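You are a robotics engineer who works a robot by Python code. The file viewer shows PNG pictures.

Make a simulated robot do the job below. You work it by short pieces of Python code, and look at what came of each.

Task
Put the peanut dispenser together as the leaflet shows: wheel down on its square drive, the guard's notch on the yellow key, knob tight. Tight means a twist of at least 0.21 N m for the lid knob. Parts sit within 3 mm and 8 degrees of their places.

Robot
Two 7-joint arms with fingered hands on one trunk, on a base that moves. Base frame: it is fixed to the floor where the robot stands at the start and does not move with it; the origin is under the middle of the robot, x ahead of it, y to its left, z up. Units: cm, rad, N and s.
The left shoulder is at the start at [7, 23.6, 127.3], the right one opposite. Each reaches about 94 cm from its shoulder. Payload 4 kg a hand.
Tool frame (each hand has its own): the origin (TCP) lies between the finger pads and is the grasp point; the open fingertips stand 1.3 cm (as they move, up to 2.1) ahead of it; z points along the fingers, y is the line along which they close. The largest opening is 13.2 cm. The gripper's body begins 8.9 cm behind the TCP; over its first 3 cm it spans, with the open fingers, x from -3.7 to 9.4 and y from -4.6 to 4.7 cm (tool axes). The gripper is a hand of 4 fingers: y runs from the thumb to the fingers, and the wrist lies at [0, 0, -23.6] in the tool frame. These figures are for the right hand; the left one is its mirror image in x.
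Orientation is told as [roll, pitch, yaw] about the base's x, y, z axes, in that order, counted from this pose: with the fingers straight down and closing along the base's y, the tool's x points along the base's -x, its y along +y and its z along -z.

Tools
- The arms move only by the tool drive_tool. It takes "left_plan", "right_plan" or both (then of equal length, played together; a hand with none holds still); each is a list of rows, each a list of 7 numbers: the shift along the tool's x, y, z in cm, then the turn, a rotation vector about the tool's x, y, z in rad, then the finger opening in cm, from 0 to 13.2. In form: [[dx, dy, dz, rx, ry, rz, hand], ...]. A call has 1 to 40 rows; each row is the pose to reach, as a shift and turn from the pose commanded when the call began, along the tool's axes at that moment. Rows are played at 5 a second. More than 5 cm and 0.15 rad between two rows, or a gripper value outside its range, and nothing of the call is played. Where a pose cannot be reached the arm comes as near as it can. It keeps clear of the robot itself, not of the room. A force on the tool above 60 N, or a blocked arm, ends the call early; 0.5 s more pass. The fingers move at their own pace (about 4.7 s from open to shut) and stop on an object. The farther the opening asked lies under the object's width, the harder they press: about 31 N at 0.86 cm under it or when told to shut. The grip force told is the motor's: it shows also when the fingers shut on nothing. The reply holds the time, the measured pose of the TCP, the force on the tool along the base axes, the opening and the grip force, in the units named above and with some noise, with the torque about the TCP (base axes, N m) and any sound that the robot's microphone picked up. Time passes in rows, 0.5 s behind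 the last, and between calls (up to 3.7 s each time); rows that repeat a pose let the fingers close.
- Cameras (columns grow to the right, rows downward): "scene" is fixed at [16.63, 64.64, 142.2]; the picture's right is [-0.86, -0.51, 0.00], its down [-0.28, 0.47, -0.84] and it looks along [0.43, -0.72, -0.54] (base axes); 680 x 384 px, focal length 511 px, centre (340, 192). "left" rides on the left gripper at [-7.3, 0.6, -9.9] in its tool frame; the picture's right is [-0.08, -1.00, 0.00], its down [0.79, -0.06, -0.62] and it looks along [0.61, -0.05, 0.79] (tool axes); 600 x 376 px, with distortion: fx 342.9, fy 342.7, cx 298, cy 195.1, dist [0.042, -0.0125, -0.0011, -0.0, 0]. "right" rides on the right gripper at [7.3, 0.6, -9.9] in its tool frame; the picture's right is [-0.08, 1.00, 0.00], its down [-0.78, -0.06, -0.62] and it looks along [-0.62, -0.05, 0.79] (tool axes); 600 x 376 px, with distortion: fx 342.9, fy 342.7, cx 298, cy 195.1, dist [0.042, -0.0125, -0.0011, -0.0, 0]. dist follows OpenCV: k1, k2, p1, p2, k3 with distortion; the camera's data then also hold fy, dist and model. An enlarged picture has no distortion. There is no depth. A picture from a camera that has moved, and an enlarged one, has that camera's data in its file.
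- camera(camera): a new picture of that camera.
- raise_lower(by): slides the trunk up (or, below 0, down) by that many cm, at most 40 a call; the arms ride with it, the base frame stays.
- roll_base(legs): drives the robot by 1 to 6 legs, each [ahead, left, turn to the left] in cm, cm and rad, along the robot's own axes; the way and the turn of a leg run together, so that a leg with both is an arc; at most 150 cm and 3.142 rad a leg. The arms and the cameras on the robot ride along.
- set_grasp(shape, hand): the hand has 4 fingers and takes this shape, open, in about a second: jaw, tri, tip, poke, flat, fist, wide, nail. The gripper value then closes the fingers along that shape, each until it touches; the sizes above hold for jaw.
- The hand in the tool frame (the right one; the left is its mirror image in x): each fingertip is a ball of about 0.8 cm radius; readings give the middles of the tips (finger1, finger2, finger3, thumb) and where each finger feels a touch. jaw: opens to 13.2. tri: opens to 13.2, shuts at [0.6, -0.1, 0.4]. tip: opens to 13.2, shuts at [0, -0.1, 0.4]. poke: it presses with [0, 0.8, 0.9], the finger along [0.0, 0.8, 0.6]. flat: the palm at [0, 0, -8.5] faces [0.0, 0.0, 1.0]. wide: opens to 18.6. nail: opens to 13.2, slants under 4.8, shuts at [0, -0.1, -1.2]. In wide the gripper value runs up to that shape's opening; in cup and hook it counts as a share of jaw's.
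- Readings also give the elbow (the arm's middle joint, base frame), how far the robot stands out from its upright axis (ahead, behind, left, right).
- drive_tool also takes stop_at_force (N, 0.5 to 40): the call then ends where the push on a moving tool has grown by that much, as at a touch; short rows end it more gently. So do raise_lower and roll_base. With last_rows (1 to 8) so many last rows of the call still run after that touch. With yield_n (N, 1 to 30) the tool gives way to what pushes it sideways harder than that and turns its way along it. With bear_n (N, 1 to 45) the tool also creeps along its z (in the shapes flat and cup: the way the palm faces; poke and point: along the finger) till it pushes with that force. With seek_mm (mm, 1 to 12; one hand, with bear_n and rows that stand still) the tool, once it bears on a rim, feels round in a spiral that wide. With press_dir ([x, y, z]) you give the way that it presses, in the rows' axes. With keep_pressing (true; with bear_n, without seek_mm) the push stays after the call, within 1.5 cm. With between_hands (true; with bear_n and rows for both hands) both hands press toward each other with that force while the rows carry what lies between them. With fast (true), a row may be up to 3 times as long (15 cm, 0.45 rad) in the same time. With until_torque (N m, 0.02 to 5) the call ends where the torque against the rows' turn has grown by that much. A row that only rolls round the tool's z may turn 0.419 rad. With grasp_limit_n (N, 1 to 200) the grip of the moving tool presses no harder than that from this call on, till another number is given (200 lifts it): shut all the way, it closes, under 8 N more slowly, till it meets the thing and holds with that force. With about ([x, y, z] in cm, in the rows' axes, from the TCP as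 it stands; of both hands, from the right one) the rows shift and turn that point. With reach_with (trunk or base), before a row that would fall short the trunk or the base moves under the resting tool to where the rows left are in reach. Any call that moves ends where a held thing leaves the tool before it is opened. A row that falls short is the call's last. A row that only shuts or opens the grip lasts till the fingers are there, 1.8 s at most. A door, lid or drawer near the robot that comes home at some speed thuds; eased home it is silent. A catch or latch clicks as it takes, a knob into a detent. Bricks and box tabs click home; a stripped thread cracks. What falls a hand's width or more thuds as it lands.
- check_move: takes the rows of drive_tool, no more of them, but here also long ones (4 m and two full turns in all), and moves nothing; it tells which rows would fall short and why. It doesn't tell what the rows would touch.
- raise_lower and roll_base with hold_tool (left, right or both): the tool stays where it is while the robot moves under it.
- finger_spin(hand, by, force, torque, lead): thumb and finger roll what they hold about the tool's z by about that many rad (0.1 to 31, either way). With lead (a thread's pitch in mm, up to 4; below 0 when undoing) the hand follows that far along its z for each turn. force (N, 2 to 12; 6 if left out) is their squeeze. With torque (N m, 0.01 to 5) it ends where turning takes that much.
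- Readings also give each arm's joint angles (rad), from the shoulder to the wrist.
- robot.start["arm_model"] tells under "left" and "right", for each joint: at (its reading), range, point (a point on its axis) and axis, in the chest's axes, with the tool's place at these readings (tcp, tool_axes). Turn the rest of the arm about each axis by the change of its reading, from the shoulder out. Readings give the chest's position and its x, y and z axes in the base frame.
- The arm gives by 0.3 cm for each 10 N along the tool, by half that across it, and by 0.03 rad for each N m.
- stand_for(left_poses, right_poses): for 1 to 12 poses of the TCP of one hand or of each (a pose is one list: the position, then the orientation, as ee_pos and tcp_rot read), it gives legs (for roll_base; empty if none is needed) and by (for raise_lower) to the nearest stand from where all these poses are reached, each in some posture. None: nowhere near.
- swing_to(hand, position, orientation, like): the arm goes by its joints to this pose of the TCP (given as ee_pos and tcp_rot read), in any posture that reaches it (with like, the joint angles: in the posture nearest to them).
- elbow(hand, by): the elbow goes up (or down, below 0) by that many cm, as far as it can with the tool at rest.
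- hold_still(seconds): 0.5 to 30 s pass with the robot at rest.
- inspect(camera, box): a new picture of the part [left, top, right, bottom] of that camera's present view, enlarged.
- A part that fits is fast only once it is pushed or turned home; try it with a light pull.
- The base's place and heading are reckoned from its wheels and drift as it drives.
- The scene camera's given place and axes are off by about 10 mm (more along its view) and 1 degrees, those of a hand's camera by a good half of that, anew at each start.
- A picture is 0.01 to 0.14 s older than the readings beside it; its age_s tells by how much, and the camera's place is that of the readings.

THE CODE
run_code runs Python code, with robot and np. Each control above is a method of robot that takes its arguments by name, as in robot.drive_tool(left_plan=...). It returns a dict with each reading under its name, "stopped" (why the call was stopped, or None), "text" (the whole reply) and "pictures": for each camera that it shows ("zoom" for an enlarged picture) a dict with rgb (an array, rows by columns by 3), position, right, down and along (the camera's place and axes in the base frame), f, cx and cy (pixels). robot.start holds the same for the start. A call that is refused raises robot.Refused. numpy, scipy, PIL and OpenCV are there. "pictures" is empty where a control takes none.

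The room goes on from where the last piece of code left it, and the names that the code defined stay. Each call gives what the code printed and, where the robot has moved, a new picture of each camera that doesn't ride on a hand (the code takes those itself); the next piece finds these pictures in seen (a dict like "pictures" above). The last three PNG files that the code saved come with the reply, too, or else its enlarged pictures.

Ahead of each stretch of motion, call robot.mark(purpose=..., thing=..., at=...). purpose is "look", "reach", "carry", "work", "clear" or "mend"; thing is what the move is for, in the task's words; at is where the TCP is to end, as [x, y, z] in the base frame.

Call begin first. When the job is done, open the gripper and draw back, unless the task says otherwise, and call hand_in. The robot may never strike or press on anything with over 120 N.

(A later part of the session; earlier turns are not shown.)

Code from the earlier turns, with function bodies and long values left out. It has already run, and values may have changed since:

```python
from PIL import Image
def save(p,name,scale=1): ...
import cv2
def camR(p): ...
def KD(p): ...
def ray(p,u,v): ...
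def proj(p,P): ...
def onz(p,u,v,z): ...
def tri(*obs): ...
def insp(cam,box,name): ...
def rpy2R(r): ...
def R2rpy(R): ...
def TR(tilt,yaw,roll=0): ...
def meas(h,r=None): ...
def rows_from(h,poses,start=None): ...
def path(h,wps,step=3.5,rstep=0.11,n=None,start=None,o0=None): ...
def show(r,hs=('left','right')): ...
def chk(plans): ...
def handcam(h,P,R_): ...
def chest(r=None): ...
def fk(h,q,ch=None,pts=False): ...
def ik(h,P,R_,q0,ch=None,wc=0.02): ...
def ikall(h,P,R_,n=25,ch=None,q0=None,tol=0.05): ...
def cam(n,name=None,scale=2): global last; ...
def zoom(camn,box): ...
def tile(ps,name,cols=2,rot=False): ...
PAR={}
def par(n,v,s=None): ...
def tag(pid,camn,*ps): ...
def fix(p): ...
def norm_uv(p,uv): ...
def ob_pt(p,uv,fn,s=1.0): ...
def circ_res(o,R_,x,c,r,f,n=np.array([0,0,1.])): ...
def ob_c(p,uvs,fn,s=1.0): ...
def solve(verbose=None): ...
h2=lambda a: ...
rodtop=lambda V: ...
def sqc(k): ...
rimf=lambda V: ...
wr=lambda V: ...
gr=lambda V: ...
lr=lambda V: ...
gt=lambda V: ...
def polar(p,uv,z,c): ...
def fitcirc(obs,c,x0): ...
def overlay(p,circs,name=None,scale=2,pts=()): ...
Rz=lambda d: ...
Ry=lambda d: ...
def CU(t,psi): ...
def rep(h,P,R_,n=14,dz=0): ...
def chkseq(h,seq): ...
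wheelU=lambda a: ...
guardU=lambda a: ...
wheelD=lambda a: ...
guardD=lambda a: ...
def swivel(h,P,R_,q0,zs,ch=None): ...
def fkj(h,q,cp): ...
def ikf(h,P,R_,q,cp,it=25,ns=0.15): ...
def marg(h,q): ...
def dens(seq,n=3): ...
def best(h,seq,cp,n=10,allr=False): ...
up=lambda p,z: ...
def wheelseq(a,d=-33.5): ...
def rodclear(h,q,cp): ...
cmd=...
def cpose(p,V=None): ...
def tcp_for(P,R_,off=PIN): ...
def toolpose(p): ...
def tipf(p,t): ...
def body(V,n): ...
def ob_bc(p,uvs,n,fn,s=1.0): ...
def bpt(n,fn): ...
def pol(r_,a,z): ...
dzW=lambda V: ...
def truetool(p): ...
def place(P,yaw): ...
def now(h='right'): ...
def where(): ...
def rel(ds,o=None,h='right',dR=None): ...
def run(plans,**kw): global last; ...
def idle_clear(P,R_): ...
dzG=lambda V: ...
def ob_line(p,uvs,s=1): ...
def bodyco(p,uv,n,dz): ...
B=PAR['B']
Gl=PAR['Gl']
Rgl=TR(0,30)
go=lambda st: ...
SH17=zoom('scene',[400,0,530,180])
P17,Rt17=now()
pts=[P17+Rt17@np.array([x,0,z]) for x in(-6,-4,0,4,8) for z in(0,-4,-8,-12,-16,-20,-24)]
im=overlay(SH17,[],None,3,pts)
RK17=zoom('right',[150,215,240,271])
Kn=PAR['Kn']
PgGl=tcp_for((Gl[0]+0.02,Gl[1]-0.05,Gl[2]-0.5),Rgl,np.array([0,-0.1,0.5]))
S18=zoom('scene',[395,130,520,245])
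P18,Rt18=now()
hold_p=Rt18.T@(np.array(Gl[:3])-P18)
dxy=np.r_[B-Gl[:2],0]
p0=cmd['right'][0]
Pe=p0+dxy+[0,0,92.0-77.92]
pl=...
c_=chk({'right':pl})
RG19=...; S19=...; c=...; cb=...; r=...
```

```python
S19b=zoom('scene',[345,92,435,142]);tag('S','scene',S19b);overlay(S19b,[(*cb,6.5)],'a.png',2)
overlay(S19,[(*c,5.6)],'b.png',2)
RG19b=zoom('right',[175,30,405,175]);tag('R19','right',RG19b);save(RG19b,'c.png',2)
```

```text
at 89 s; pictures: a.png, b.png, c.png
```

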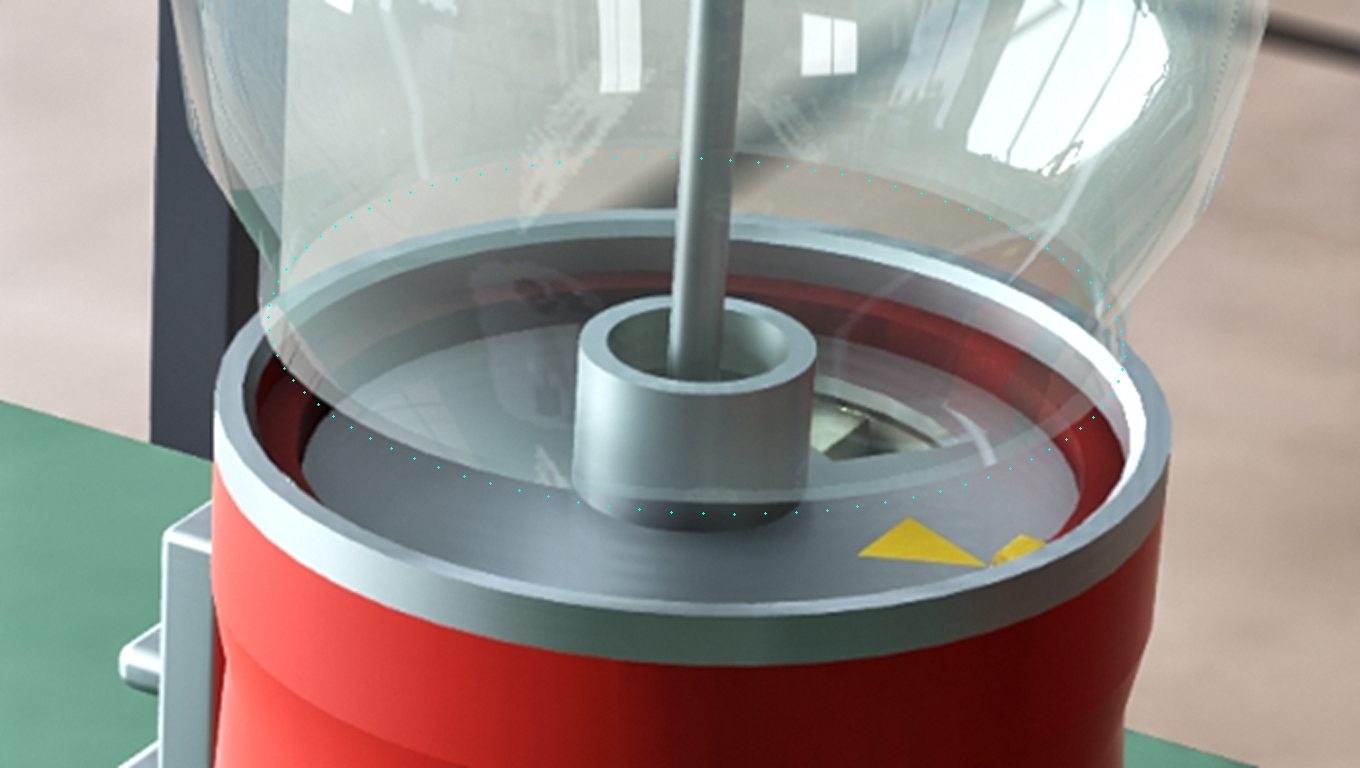

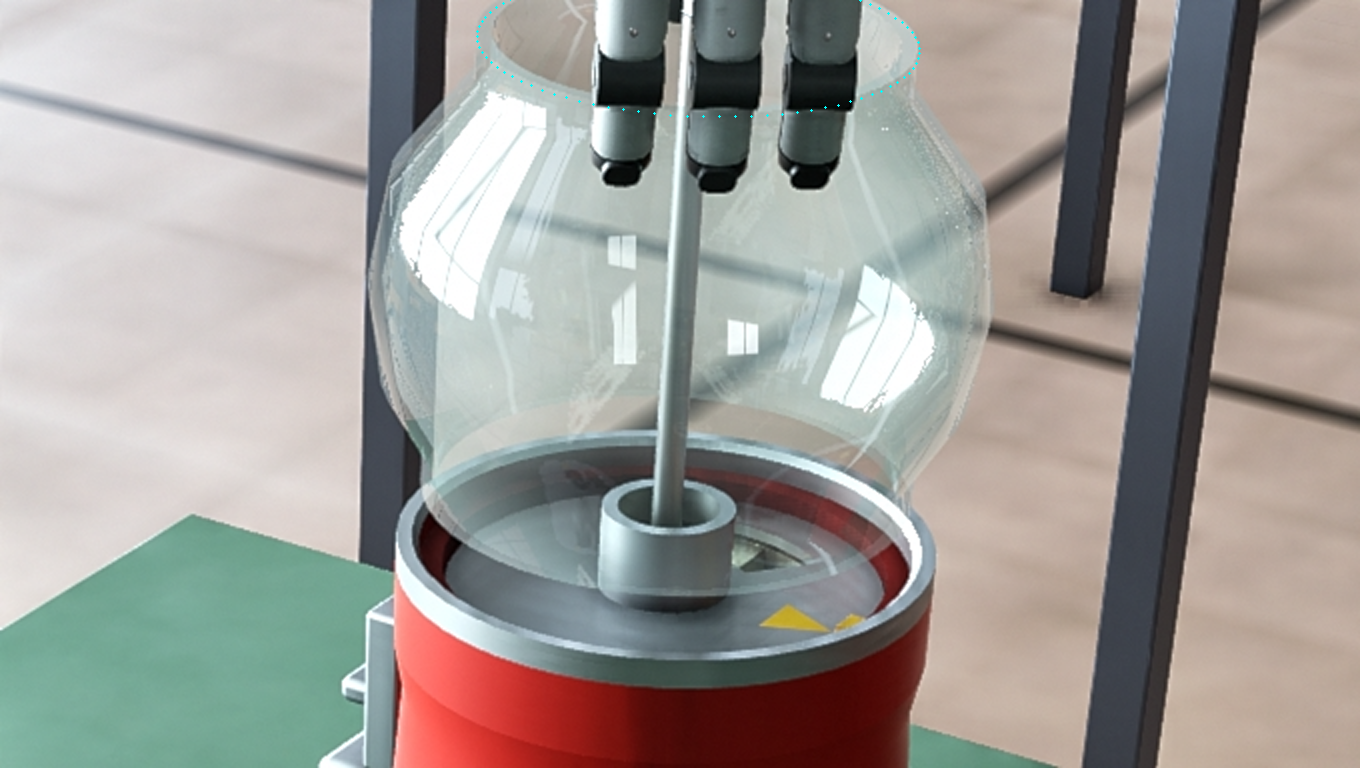

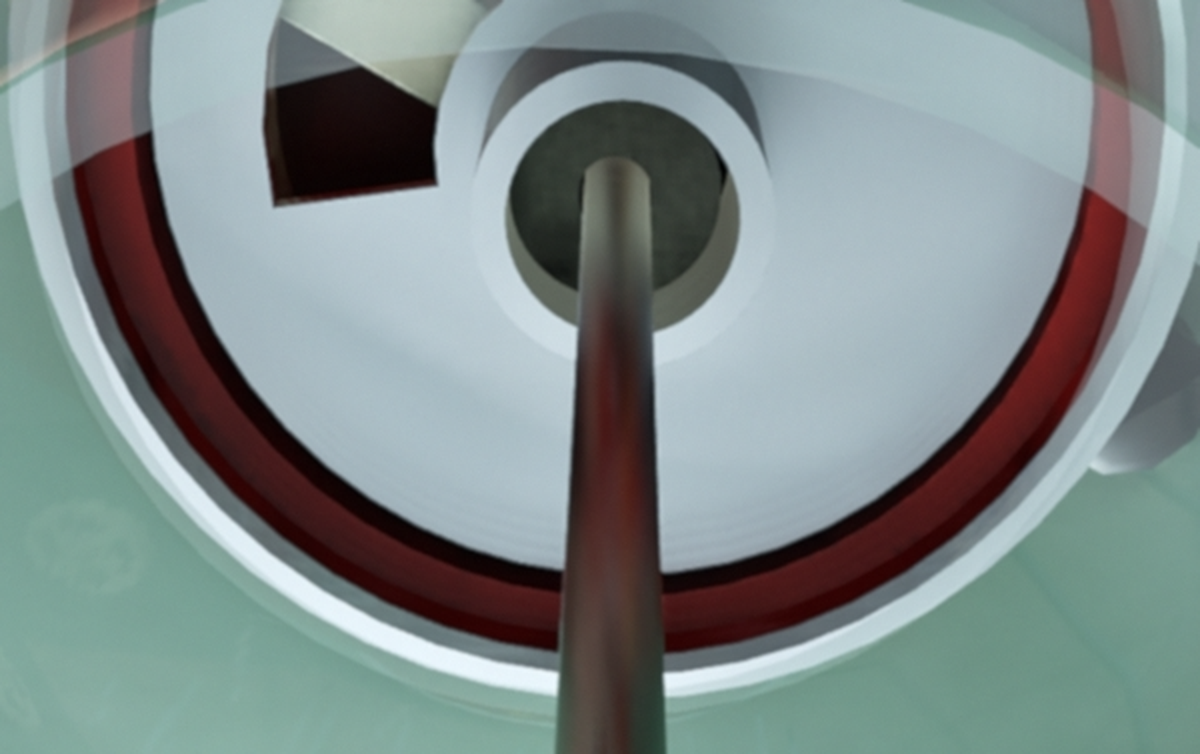

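```python
par('p_R19',np.zeros(6),[.12,.12,.12,.004,.004,.004]);par('hGl',[*c,0,0,0],[50,50,50,1,1,.001])
ob_bc(RG19,h2([(149,385),(200,232),(310,117),(590,45),(800,91),(900,156),(1022,385),(900,651),(780,706),(215,553),(300,656)]),'hGl',lambda V:(0,V['Gl'][3]),1.5)
ob_bc(S19,h2([(476,30),(520,78),(918,45),(880,89)]),'hGl',lambda V:(0,V['Gl'][3]),1.5)
ob_bc(S19b,h2([(261,315),(330,404),(450,462),(570,489),(700,502),(850,498),(1000,468),(1090,417)]),'hGl',lambda V:(V['zt'][0]-V['Gl'][2],V['Gl'][4]),1)
ob_pt(RG19,h2((602,643)),rodtop,1)
ob_c(RG19b,h2([(8,120),(45,260),(200,531),(350,644),(540,693),(800,682),(950,604),(1090,470),(1170,330)]),rimf,2)
solve(['B','hGl','p_R19','Gl','zt']);B=PAR['B'];c3,Rb3=body(PAR,'hGl');print(c3[:2]-B,(c3-12.55*Rb3[:,2])-[*B,0],np.degrees(PAR['hGl'][3:]))
overlay(RG19b,[(*(c3-12.55*Rb3[:,2]),6.2)],'c.png');
```

```text
rms per obs [0.0, 0.0, 0.6, 1.0, 0.4, 0.7, 0.9, 1.1, 0.8, 1.4, 0.2, 0.1, 0.7, 1.1, 1.4, 0.8, 0.4, 0.2, 0.0, 0.3, 1.1, 0.7, 0.2, 0.5, 0.1, 0.2, 0.1, 0.4, 0.6, 0.2, 1.0, 0.5, 0.1, 0.5, 0.3, 0.3, 0.5, 0.4, 0.3, 0.3, 0.1, 0.5, 1.0, 0.4, 0.2, 0.5, 0.4, 0.2, 0.5, 0.4, 0.1, 0.1, 0.3, 0.1, 0.9, 0.9, 0.1, 0.5, 0.4, 0.1, 0.2, 0.5, 0.6, 0.9, 1.8, 0.6, 1.4, 0.8, 0.6, 0.6, 0.6, 0.7, 0.9, 0.3, 1.0, 0.3, 0.2, 0.8, 0.4, 0.7, 0.9, 0.6, 1.0, 1.2, 1.8, 0.8, 0.8, 0.4, 0.4, 0.5, 0.6, 0.5, 0.2, 0.6, 0.6, 1.4, 1.2, 0.5, 0.2, 0.3, 0.2, 0.1, 0.4, 0.3, 0.6, 0.2, 0.5, 0.2, 0.9, 0.3, 0.5, 0.4, 1.2, 0.9, 1.3, 0.7, 0.6, 0.5, 1.1]
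zt [77.97] +- [0.08]
B [ 62.75  -35.403] +- [0.052 0.054]
Gl [ 43.429 -22.207  90.495   5.615   6.604] +- [0.056 0.06  0.067 0.018 0.042]
zthr [1.829] +- [0.046]
p_R19 [-0.008  0.117 -0.012 -0.003 -0.001 -0.001] +- [0.058 0.054 0.062 0.002 0.003 0.003]
hGl [ 62.794 -35.574 104.927   0.011  -0.      0.   ] +- [0.057 0.059 0.065 0.006 0.004 0.001]
[ 0.044 -0.172] [ 0.045 -0.036 92.377] [ 0.618 -0.004  0.   ]
at 89 s; pictures: c.png
```

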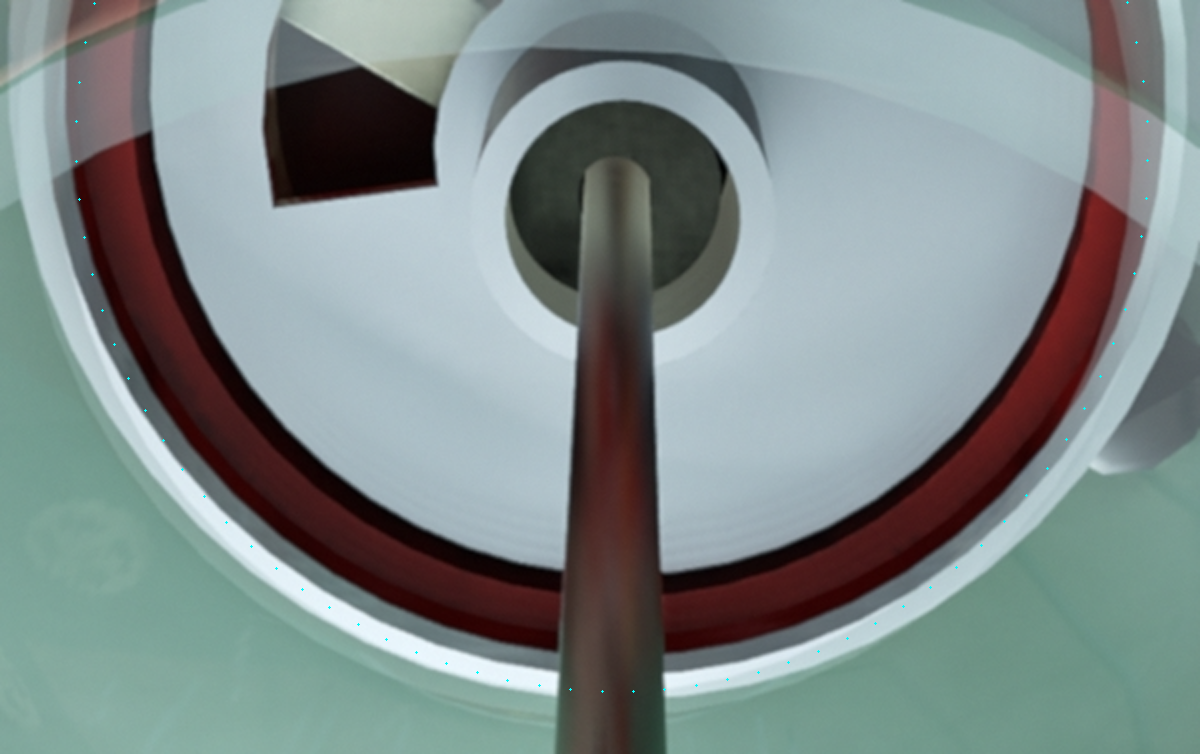

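```python
def unwrap(p,c,z,r0,r1,a0=-180,a1=180,nr=400,na=1200):
    rr,aa=np.meshgrid(np.linspace(r0,r1,nr),np.radians(np.linspace(a0,a1,na)),indexing='ij')
    uv=proj(fix(p),np.c_[c[0]+(rr*np.cos(aa)).ravel(),c[1]+(rr*np.sin(aa)).ravel(),np.full(rr.size,z)]).astype(np.float32).reshape(nr,na,2)
    return cv2.remap(np.ascontiguousarray(p['rgb']).astype(np.uint8),uv[...,0],uv[...,1],cv2.INTER_CUBIC)
U=unwrap(RG19b,B,92.38,5.2,7.2,-80,140)
g=cv2.GaussianBlur(U.astype(np.float32),(0,0),sigmaX=6,sigmaY=2);gy=np.abs(np.gradient(g,axis=0)).sum(2)
E=np.repeat(np.clip(gy*70,0,255).astype(np.uint8)[...,None],3,2)
tile([U,E],'a.png',cols=1)
```

```text
at 89 s; pictures: a.png
```

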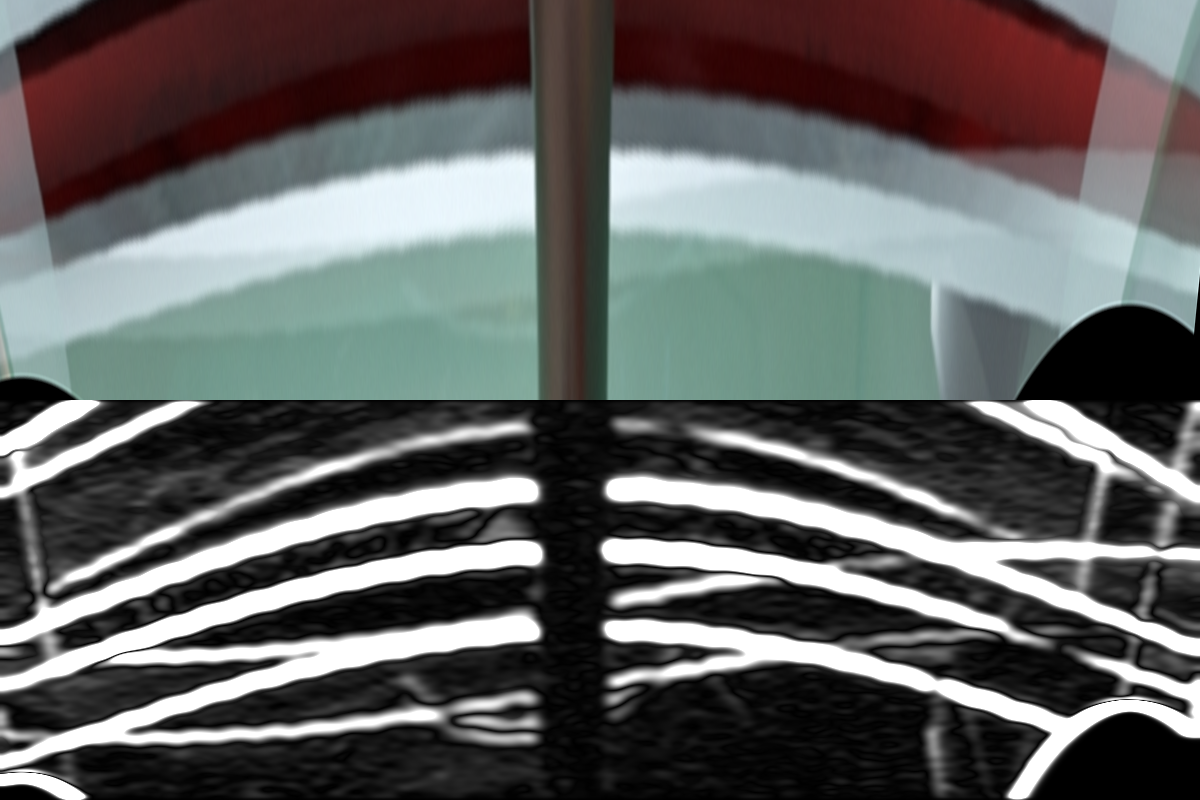

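```python
zs=np.arange(0.2,2.55,0.21)
r=run({'right':rel([(-0.10,0.20,-z) for z in zs]+[(-0.10,0.20,-zs[-1])]*2)},stop_at_force=9);c,Rb=where();print(r['right_fingertips'])
S20=zoom('scene',[335,50,450,145]);tag('S','scene',S20);overlay(S20,[(*B,102.72,5.6),(*B,*PAR['rim'])],'a.png',2)
S20b=zoom('scene',[345,92,435,142]);tag('S','scene',S20b);overlay(S20b,[(*B,90.2,6.2)],'b.png',2)
RG20=zoom('right',[70,0,510,315]);tag('R20','right',RG20);overlay(RG20,[(*B,102.72,5.6),(*B,90.2,6.2)],'c.png',2);
```

```text
t 92.2 stopped: None
  right [62.62, -35.38, 102.33] [ 0.1 -0.6 30.4] F [-1.1, -0.5, 3.9] T [0.09, 0.09, 0.04] open 9.79 grip 24.0
  | left_mean force: [0.29, 0.36, -0.29]
  | right_mean force: [-0.54, -0.59, 3.53]
  | right_touch: [[2.11, 4.91, 0.57], [0.01, 5.4, 0.5], [-2.12, 4.98, 0.53], [0.03, -5.72, -0.03]]
  | right joints allow a turn about the tool's z of: [2.618, -3.665]
part [ 62.811 -35.167 102.671] off rod [0.062 0.236] rpy [ 0.19   0.015 -0.056]
[[2.25, 5.54, 0.52], [-0.01, 5.93, 0.48], [-2.29, 5.52, 0.53], [0.04, -6.32, 0.45]]
at 92 s; pictures: scene, a.png, b.png, c.png
```

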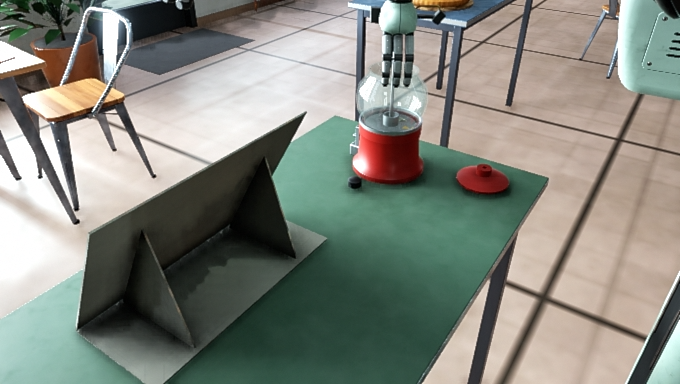

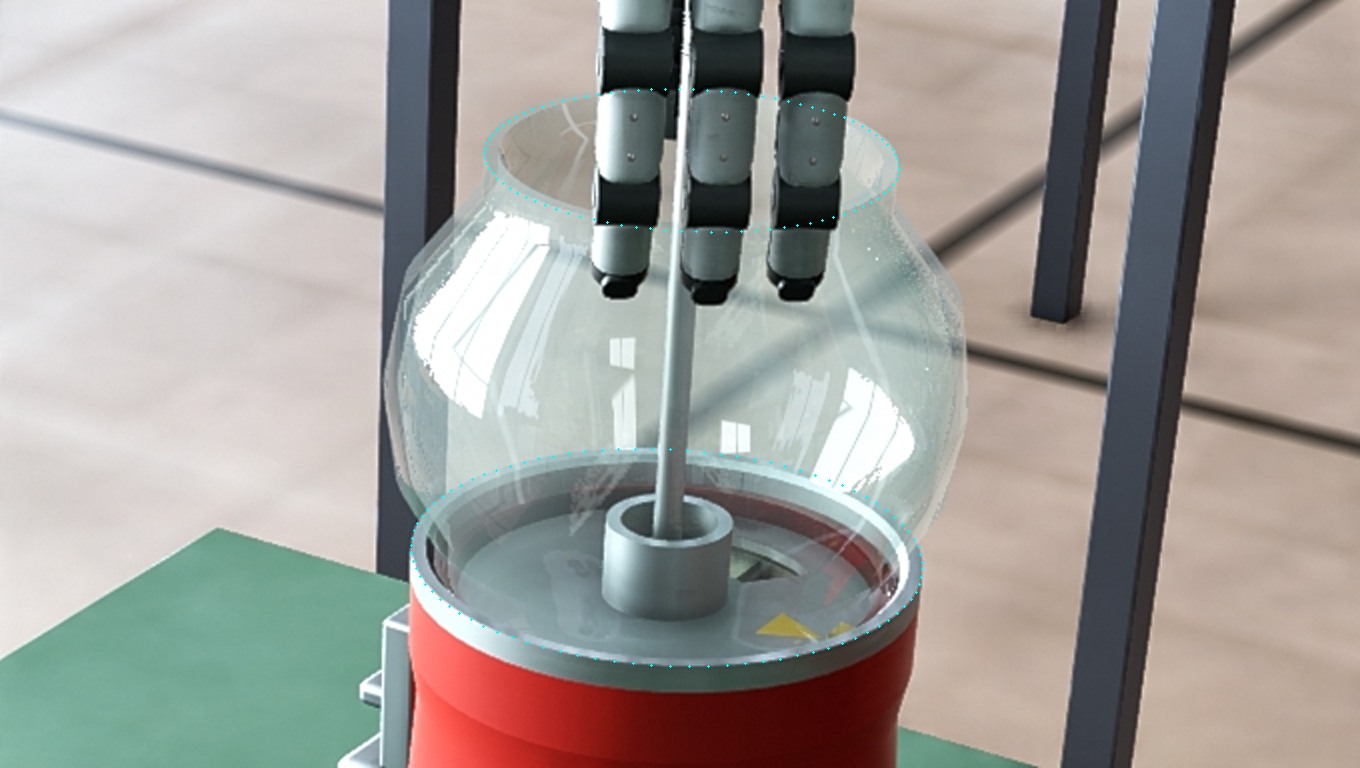

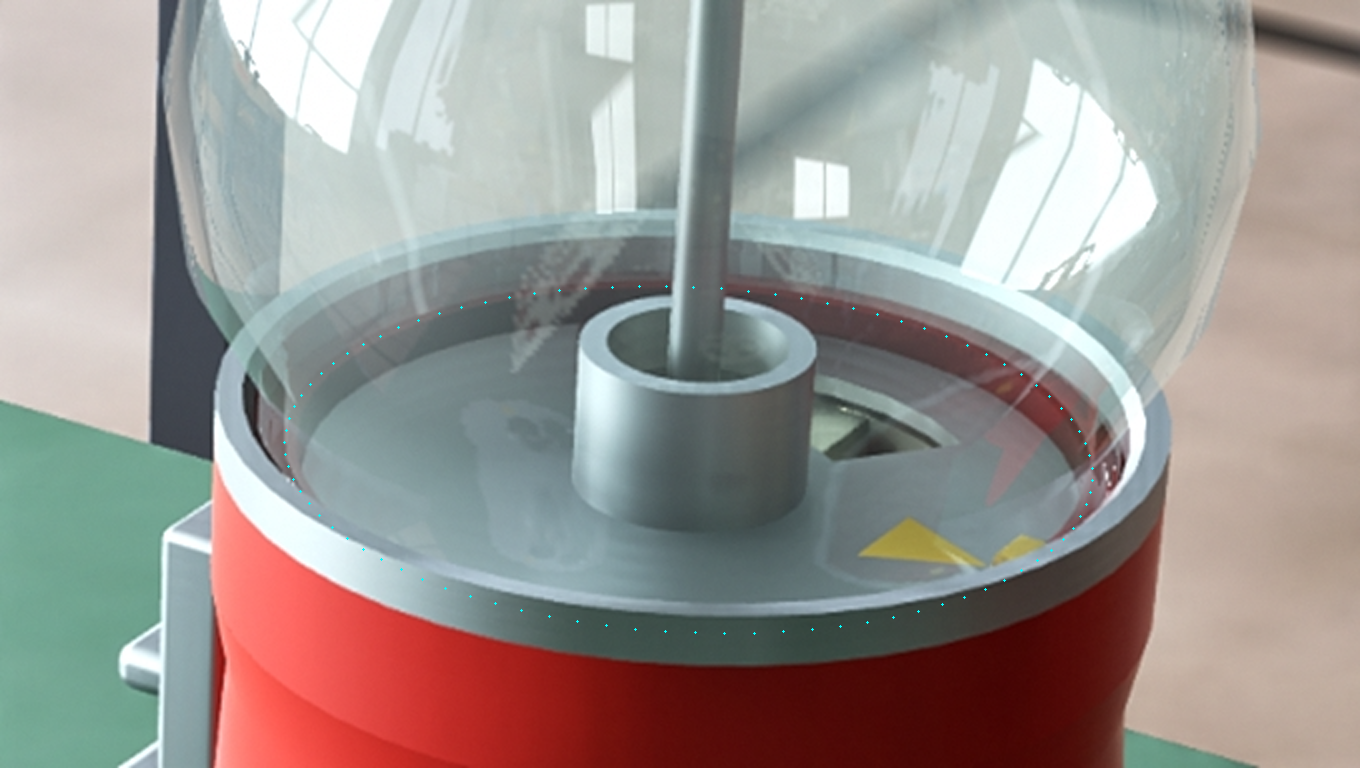

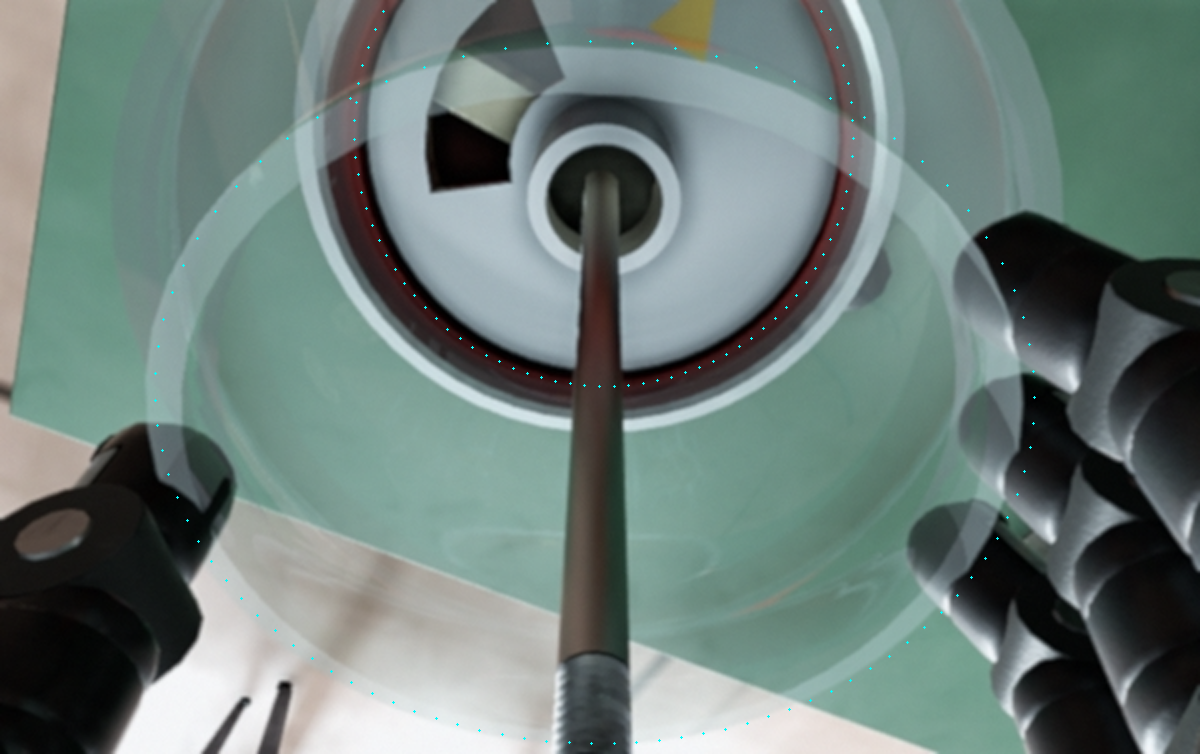

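```python
p0,R0_=cmd['right'];Ld=PAR['Ld'];Rl=TR(0,15);PgL=tcp_for((Ld[0],Ld[1],Ld[2]-0.55),Rl,np.array([0,-.15,.48]))
out=rel([(0,0,0.1)]*3,o=13.2)+path('right',[(p0+[0,0,4],R0_,13.2),(p0+[-3,-1,9],R0_,13.2)],step=2.2,start=(p0+[0,0,.1],R0_),o0=13.2)
go=lambda st:path('right',[((49,-39,108),TR(0,22),10),((42,-40.2,97),Rl,7),(PgL+[0,0,5],Rl,5.6)],step=3.0,start=st,o0=13.2)
c_=chk({'right':out+go(out[-1][:2])})
chkseq('right',[p[:2] for p in (out+go(out[-1][:2]))[::2]]+dens([(PgL,Rl),(PgL+[1,0,12],Rl),((48,-39,109),Rl),((*B,113),Rl),((*B,106),Rl)],4))
if 'every row' in c_['text']:
    robot.mark(purpose='clear',thing='globe',at=[float(x) for x in out[-1][0]])
    r=run({'right':out})
    robot.mark(purpose='reach',thing='lid',at=[float(x) for x in PgL])
    if not r['stopped']:
        r=robot.set_grasp(shape='tip',hand='right');last=r
        r=run({'right':go(cmd['right'])});print(r['right_joint angles'],r['right_fingertips'])
        R21=cam('right');tag('R21','right',R21);overlay(R21,[(*Ld,1.7),(*Ld,.45),(*Ld[:2],*PAR['Lr'][:2])],'r.png')
        S21=zoom('scene',[335,40,450,145]);tag('S','scene',S21);overlay(S21,[(*B,102.72,5.6),(*B,*PAR['rim'])],'a.png',2)
```

```text
every row is in reach
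right fingertips at the last pose, as now bent (base frame): [[37.0, -35.7, 86.2], [39.1, -34.7, 86.2], [41.4, -34.5, 86.3], [42.2, -46.4, 86.4]]
every row is in reach
t 97.0 stopped: None
  right [59.6, -36.27, 111.06] [ 0.1 -0.6 30.4] F [-0.3, 0.7, -0.5] T [-0.02, -0.01, -0.03] open 13.07 grip 0.0
  | right joints allow a turn about the tool's z of: [2.443, -3.665]
t 101.2 stopped: None
  right [40.62, -40.36, 86.83] [-0.1 -0.4 15.4] F [0.3, -0.4, -0.1] T [-0.04, -0.02, -0.01] open 5.39 grip 0.1
  | right joints allow a turn about the tool's z of: [2.269, -3.84]
[1.447, 1.0, -2.164, 2.18, -0.997, -0.447, 0.805] [[2.25, 10.12, -1.05], [0.05, 3.49, 0.54], [-2.33, 9.91, -0.8], [0.01, -3.74, 0.39]]
at 101 s; pictures: scene, r.png, a.png
```

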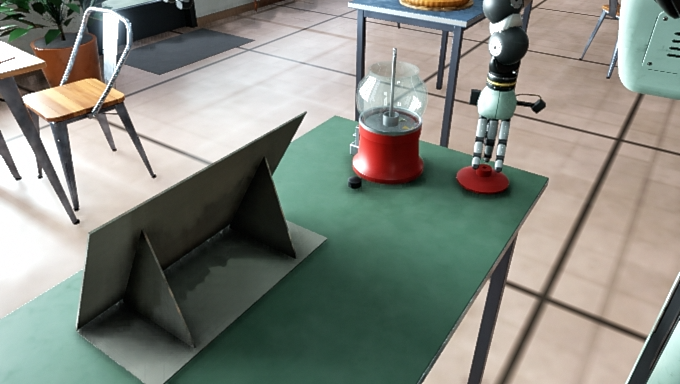

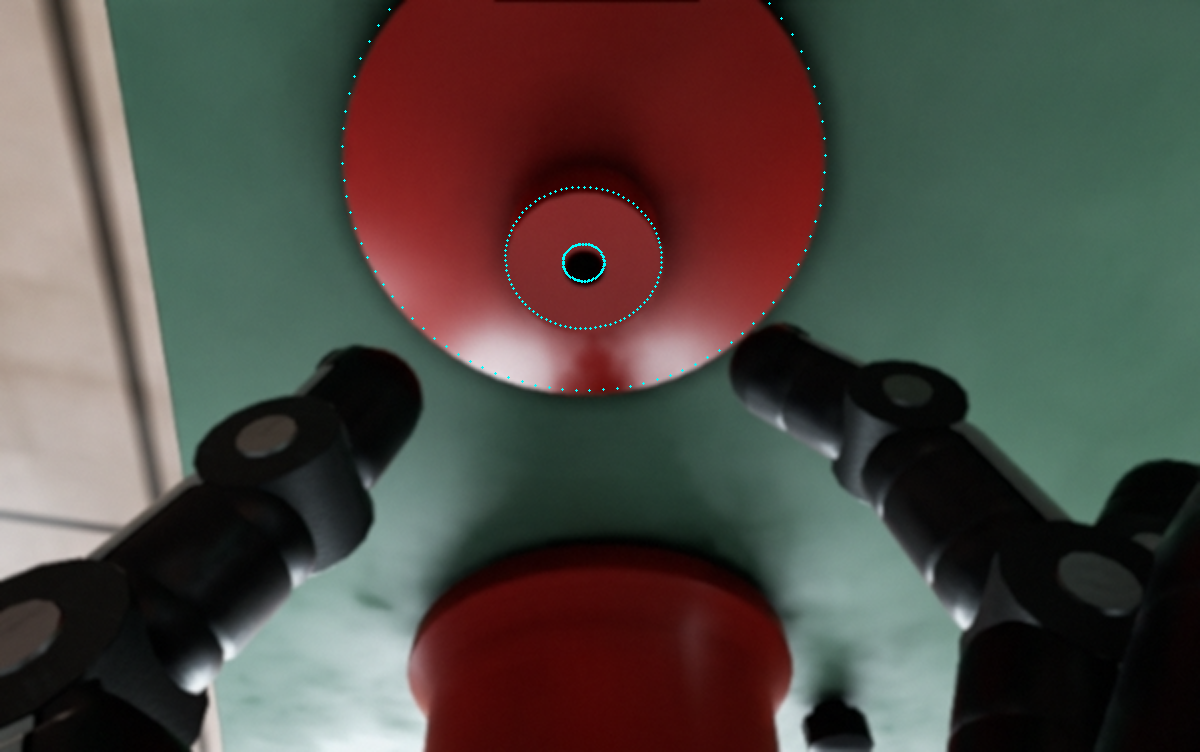

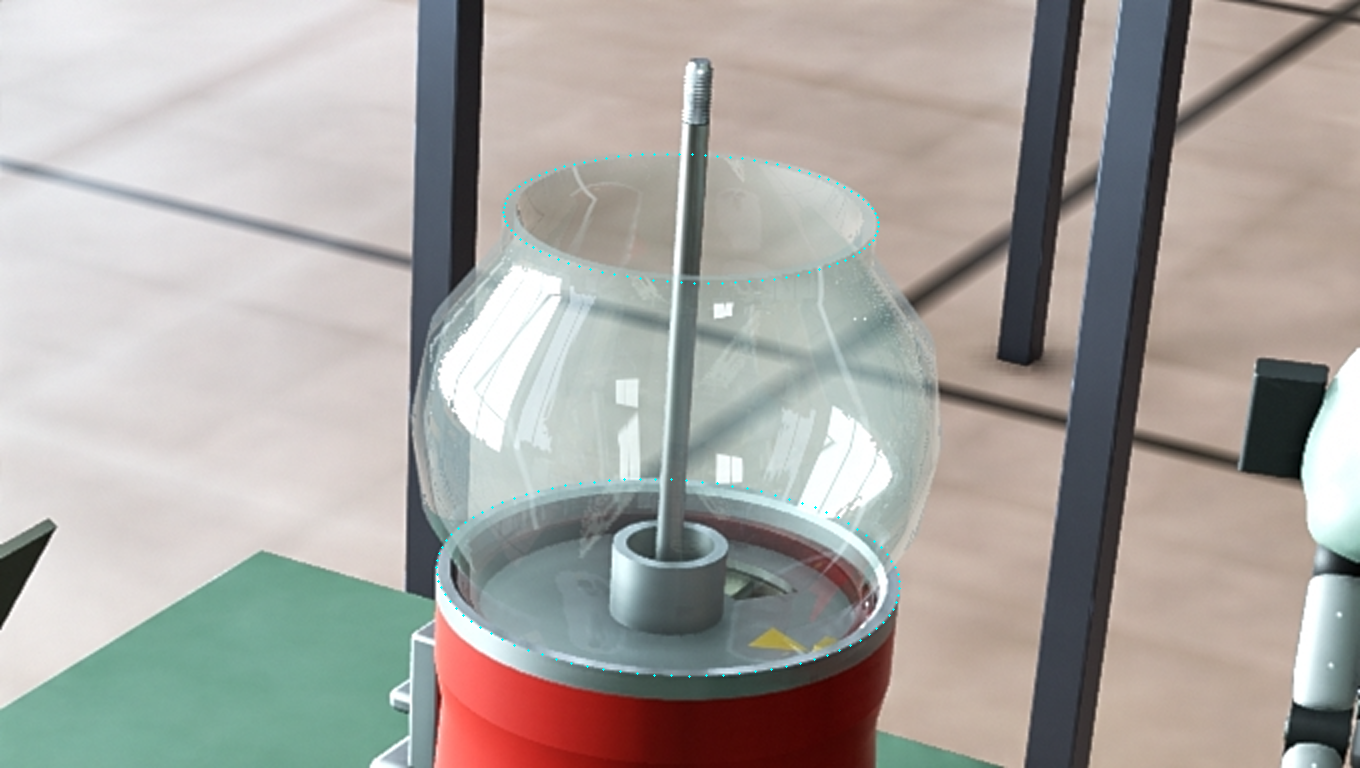

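```python
PgL=tcp_for((Ld[0]+0.03,Ld[1],Ld[2]-0.42),Rl,np.array([0,-.15,.48]))
pl=path('right',[(PgL,Rl,5.0)],step=1.6)+[(PgL,Rl,1.9)]*4
r=run({'right':pl},grasp_limit_n=18);print(r['right_fingertips'])
R22=cam('right','r.png',1)
Ptop=PgL+np.r_[B-Ld[:2],PAR['zrod'][0]+1.2-77.95];f=np.array([np.cos(np.radians(15)),np.sin(np.radians(15)),0])
if r['right_finger_force']>8 and 2.6<r['right_opening']<3.6:
    robot.mark(purpose='carry',thing='lid',at=[float(Ptop[0]),float(Ptop[1]),106.2])
    pl=path('right',[(PgL+[0,0,4],Rl,1.9),(PgL+[3,.7,20],Rl,1.9),(Ptop-f*11+[0,0,.3],Rl,1.9)],step=2.6)
    r=run({'right':pl});print(r['right_joint angles'],r['right_fingertips'])
    RL23=zoom('right',[115,0,465,270]);S23=zoom('scene',[385,15,480,68]);tag('R23','right',RL23);tag('S','scene',S23)
    P23,Rt23=toolpose(RL23);c=P23+Rt23@np.array([0,-.15,.48])+[0,0,.6];print(c);Lr=PAR['Lr']
    cs=[(*c,1.7),(*c,.45),(c[0],c[1],c[2]+Lr[0]-Ld[2],Lr[1]),(*B,PAR['zrod'][0],.31)]
    overlay(RL23,cs,'a.png');overlay(S23,cs,'b.png')
```

```text
t 104.6 stopped: None
  right [40.61, -40.43, 81.95] [-0.1 -0.4 15.4] F [-0.3, -1.2, 0.5] T [0.02, 0.01, 0.01] open 2.97 grip 18.6
  | left_mean force: [0.02, 0.06, 0.31]
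  | right_mean force: [0.03, -0.18, 0.08]
  | right_touch: [-, [-0.02, 1.71, 0.38], -, [0.06, -1.62, 0.28]]
  | right joints allow a turn about the tool's z of: [2.269, -3.84]
[[2.27, 7.98, 0.35], [0.01, 2.2, 0.39], [-2.31, 8.63, -0.04], [-0.06, -2.34, 0.33]]
t 108.3 stopped: None
  right [52.05, -38.03, 113.07] [-0.1 -0.4 15.4] F [-0.6, -0.1, -1.4] T [-0.03, 0.01, 0.02] open 2.96 grip 17.4
  | right_touch: [-, [-0.01, 1.72, 0.42], -, [0.15, -1.61, 0.34]]
  | right joints allow a turn about the tool's z of: [1.92, -4.014]
[2.196, 0.862, -2.108, 2.155, -1.314, 0.293, 0.958] [[2.3, 7.83, 0.37], [0.01, 2.2, 0.39], [-2.27, 7.86, 0.3], [-0.06, -2.34, 0.33]]
[ 51.985 -38.382 113.115]
at 108 s; pictures: scene, r.png, a.png, b.png
```

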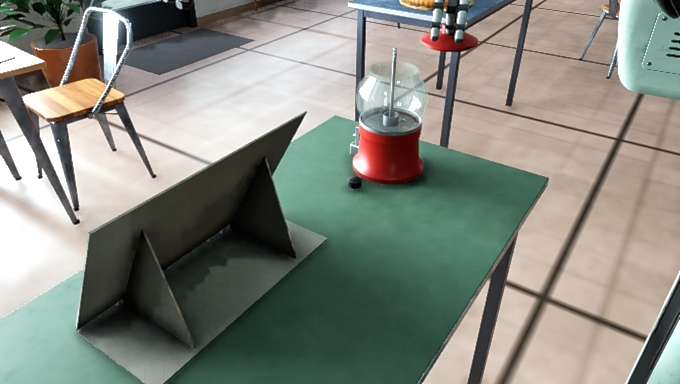

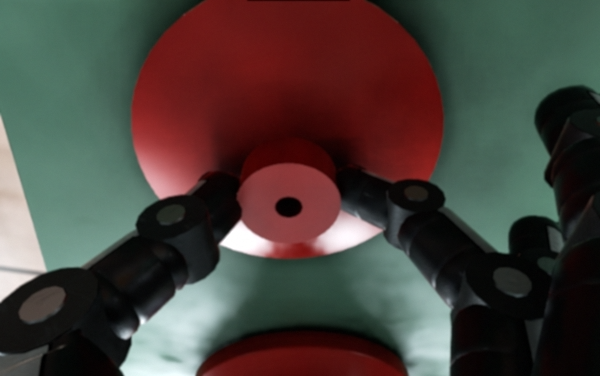

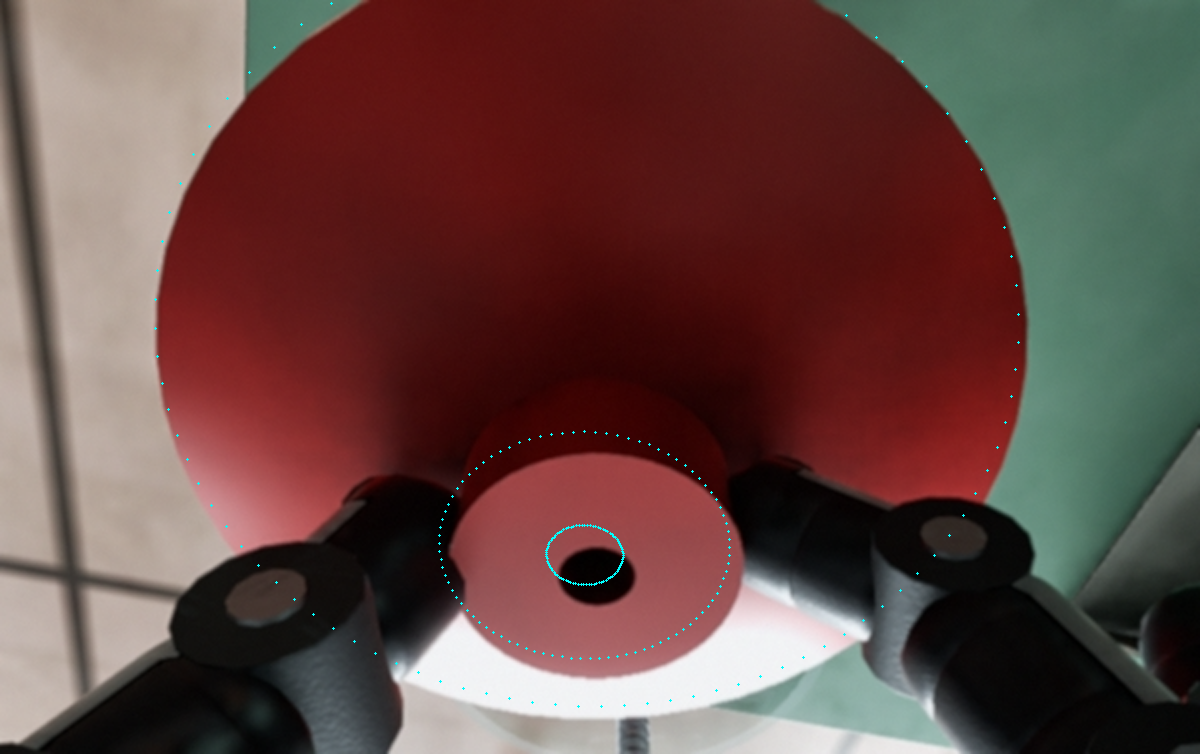

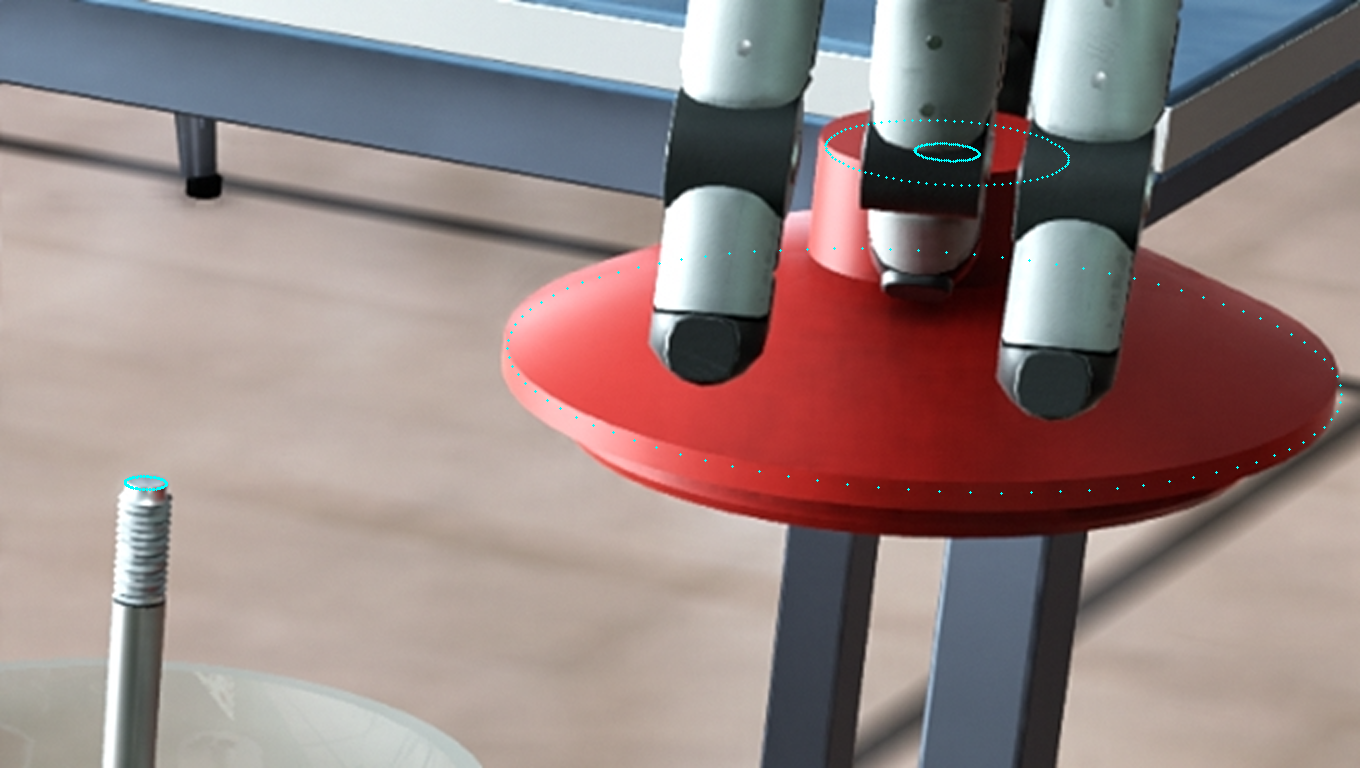

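```python
RR23=zoom('right',[258,245,348,301]);tag('R23','right',RR23)
par('p_R23',np.zeros(6),[.12,.12,.12,.004,.004,.004]);par('hL',[*c,0,0,0],[50,50,50,1,1,.001]);par('Lq',[-3.0],[0.1])
ob_pt(RL23,h2((597,576)),bpt('hL',lambda V:[0,0,0]))
ob_bc(RL23,h2([(451,560),(743,565),(597,452),(597,678),(500,480),(700,484)]),'hL',lambda V:(0,V['Lr'][2]),1.2)
ob_bc(RL23,h2([(157,320),(200,490),(240,552),(420,687),(600,718),(800,670),(990,495),(1028,320)]),'hL',lambda V:(V['Lq'][0],V['Lr'][1]),1.5)
ob_bc(S23,h2([(502,335),(600,417),(750,461),(950,479),(1150,472),(1280,438),(1338,380)]),'hL',lambda V:(V['Lq'][0],V['Lr'][1]),1.2)
ob_bc(S23,h2([(818,137),(860,113),(860,163),(1010,171)]),'hL',lambda V:(0,V['Lr'][2]),1)
ob_line(RL23,h2([(634,740)]))
solve(['B','hL','p_R23','Lq','Lr']);B=PAR['B']
Pt,Rt=truetool(RL23);cw,Rb=body(PAR,'hL');print(Pt,np.degrees(R2rpy(Rt)),cmd['right'][0],P23,'in tool',Rt.T@(cw-Pt),'tilt',np.degrees(PAR['hL'][3:]))
overlay(RR23,[(*B,PAR['zrod'][0],.31)],'a.png');
```

```text
rms per obs [0.0, 0.0, 0.6, 1.0, 0.4, 0.7, 0.9, 1.1, 0.8, 1.4, 0.2, 0.1, 0.7, 1.1, 1.4, 0.8, 0.4, 0.2, 0.0, 0.3, 1.1, 0.7, 0.2, 0.5, 0.1, 0.2, 0.1, 0.4, 0.6, 0.2, 1.0, 0.4, 0.1, 0.5, 0.3, 0.3, 0.5, 0.4, 0.3, 0.2, 0.1, 0.5, 1.0, 0.4, 0.2, 0.5, 0.4, 0.2, 0.5, 0.4, 0.1, 0.1, 0.3, 0.1, 0.8, 0.8, 0.1, 0.5, 0.4, 0.1, 0.2, 0.4, 0.6, 0.9, 1.8, 0.6, 1.4, 0.8, 0.6, 0.6, 0.6, 0.7, 0.9, 0.3, 1.0, 0.3, 0.2, 0.8, 0.4, 0.7, 0.9, 0.6, 1.0, 1.2, 1.8, 0.8, 0.8, 0.5, 0.4, 0.5, 0.6, 0.5, 0.2, 0.6, 0.6, 1.4, 1.2, 0.5, 0.2, 0.3, 0.2, 0.1, 0.4, 0.3, 0.6, 0.2, 0.5, 0.2, 0.9, 0.3, 0.5, 0.4, 1.2, 0.9, 1.3, 0.7, 0.6, 0.5, 1.1, 0.3, 0.3, 0.6, 0.6, 0.3, 0.1]
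B [ 62.758 -35.402] +- [0.051 0.053]
Lr [79.091  5.92   1.713] +- [0.084 0.014 0.013]
p_R23 [ 0.003 -0.049 -0.043  0.001 -0.001 -0.001] +- [0.082 0.059 0.069 0.003 0.003 0.004]
hL [ 52.04  -38.202 113.306  -0.008   0.003   0.   ] +- [0.056 0.069 0.062 0.005 0.004 0.001]
Lq [-2.993] +- [0.024]
[ 51.884 -38.226 113.004] [-0.071 -0.393 15.296] [ 52.116 -38.105 113.099] [ 51.942 -38.236 112.994] in tool [-0.159 -0.018 -0.302] tilt [-0.479  0.2    0.   ]
at 108 s; pictures: a.png
```

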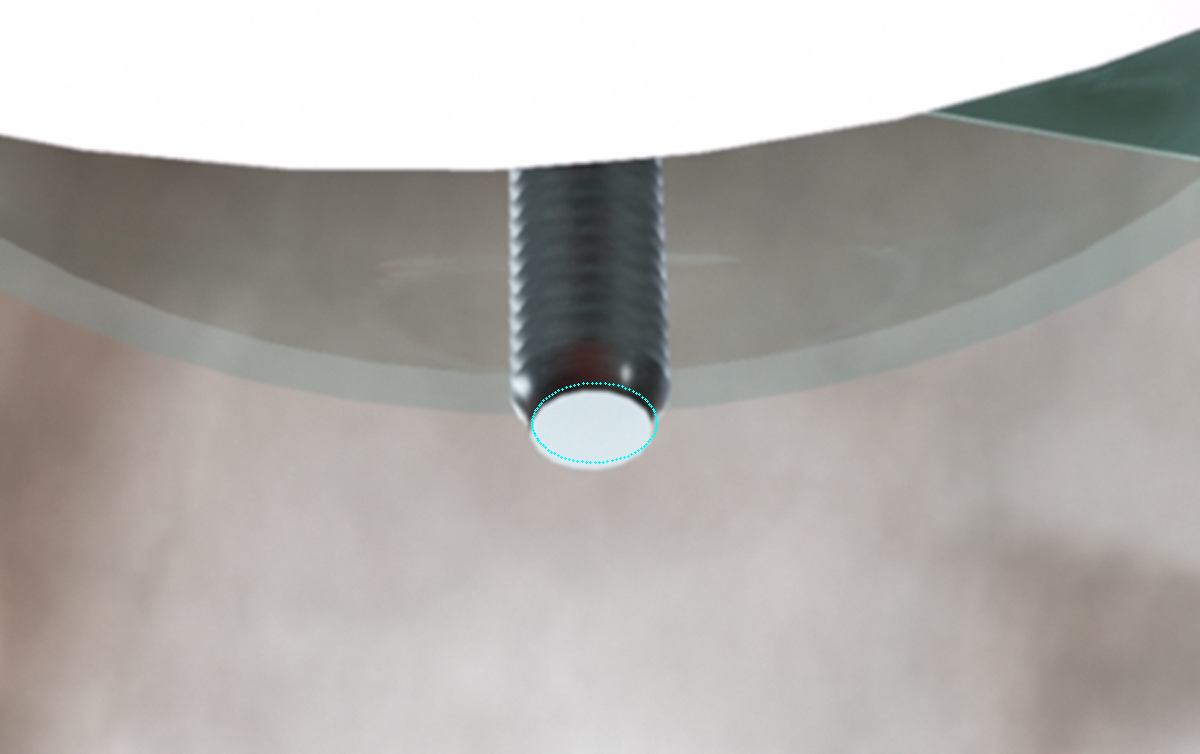

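```python
hold_p=Rt.T@(cw-Pt);hold_R=Rt.T@Rb
p0,Rc=cmd['right'];Pn=p0+np.r_[B-cw[:2]+[0.01,0.02],-1.2]
r=run({'right':path('right',[(Pn-f*1.5+[0,0,.8],Rc,1.9),(Pn,Rc,1.9)],step=1.8)});c,Rb=where()
R24=cam('right');tag('R24','right',R24);S24=zoom('scene',[349,15,439,65]);tag('S','scene',S24)
cs=[(*c,1.7),(*c,.45),(*(c-3*Rb[:,2]),5.92),(*B,PAR['zrod'][0]-1.83,.4)]
overlay(R24,cs,'r.png',pts=[(*PAR['c2'],PAR['zt'][0])]);overlay(S24,cs,'b.png');
```

```text
t 110.3 stopped: None
  right [62.77, -35.43, 111.76] [-0.1 -0.3 15.4] F [-0.9, 0.4, -1.8] T [-0.02, -0.02, 0.06] open 2.96 grip 18.2
  | right_touch: [-, [0.05, 1.66, 0.41], -, [0.07, -1.62, 0.3]]
  | right joints allow a turn about the tool's z of: [2.269, -3.84]
part [ 62.894 -35.348 111.942] off rod [0.136 0.054] rpy [-0.61   0.263 -0.029]
at 110 s; pictures: scene, r.png, b.png
```

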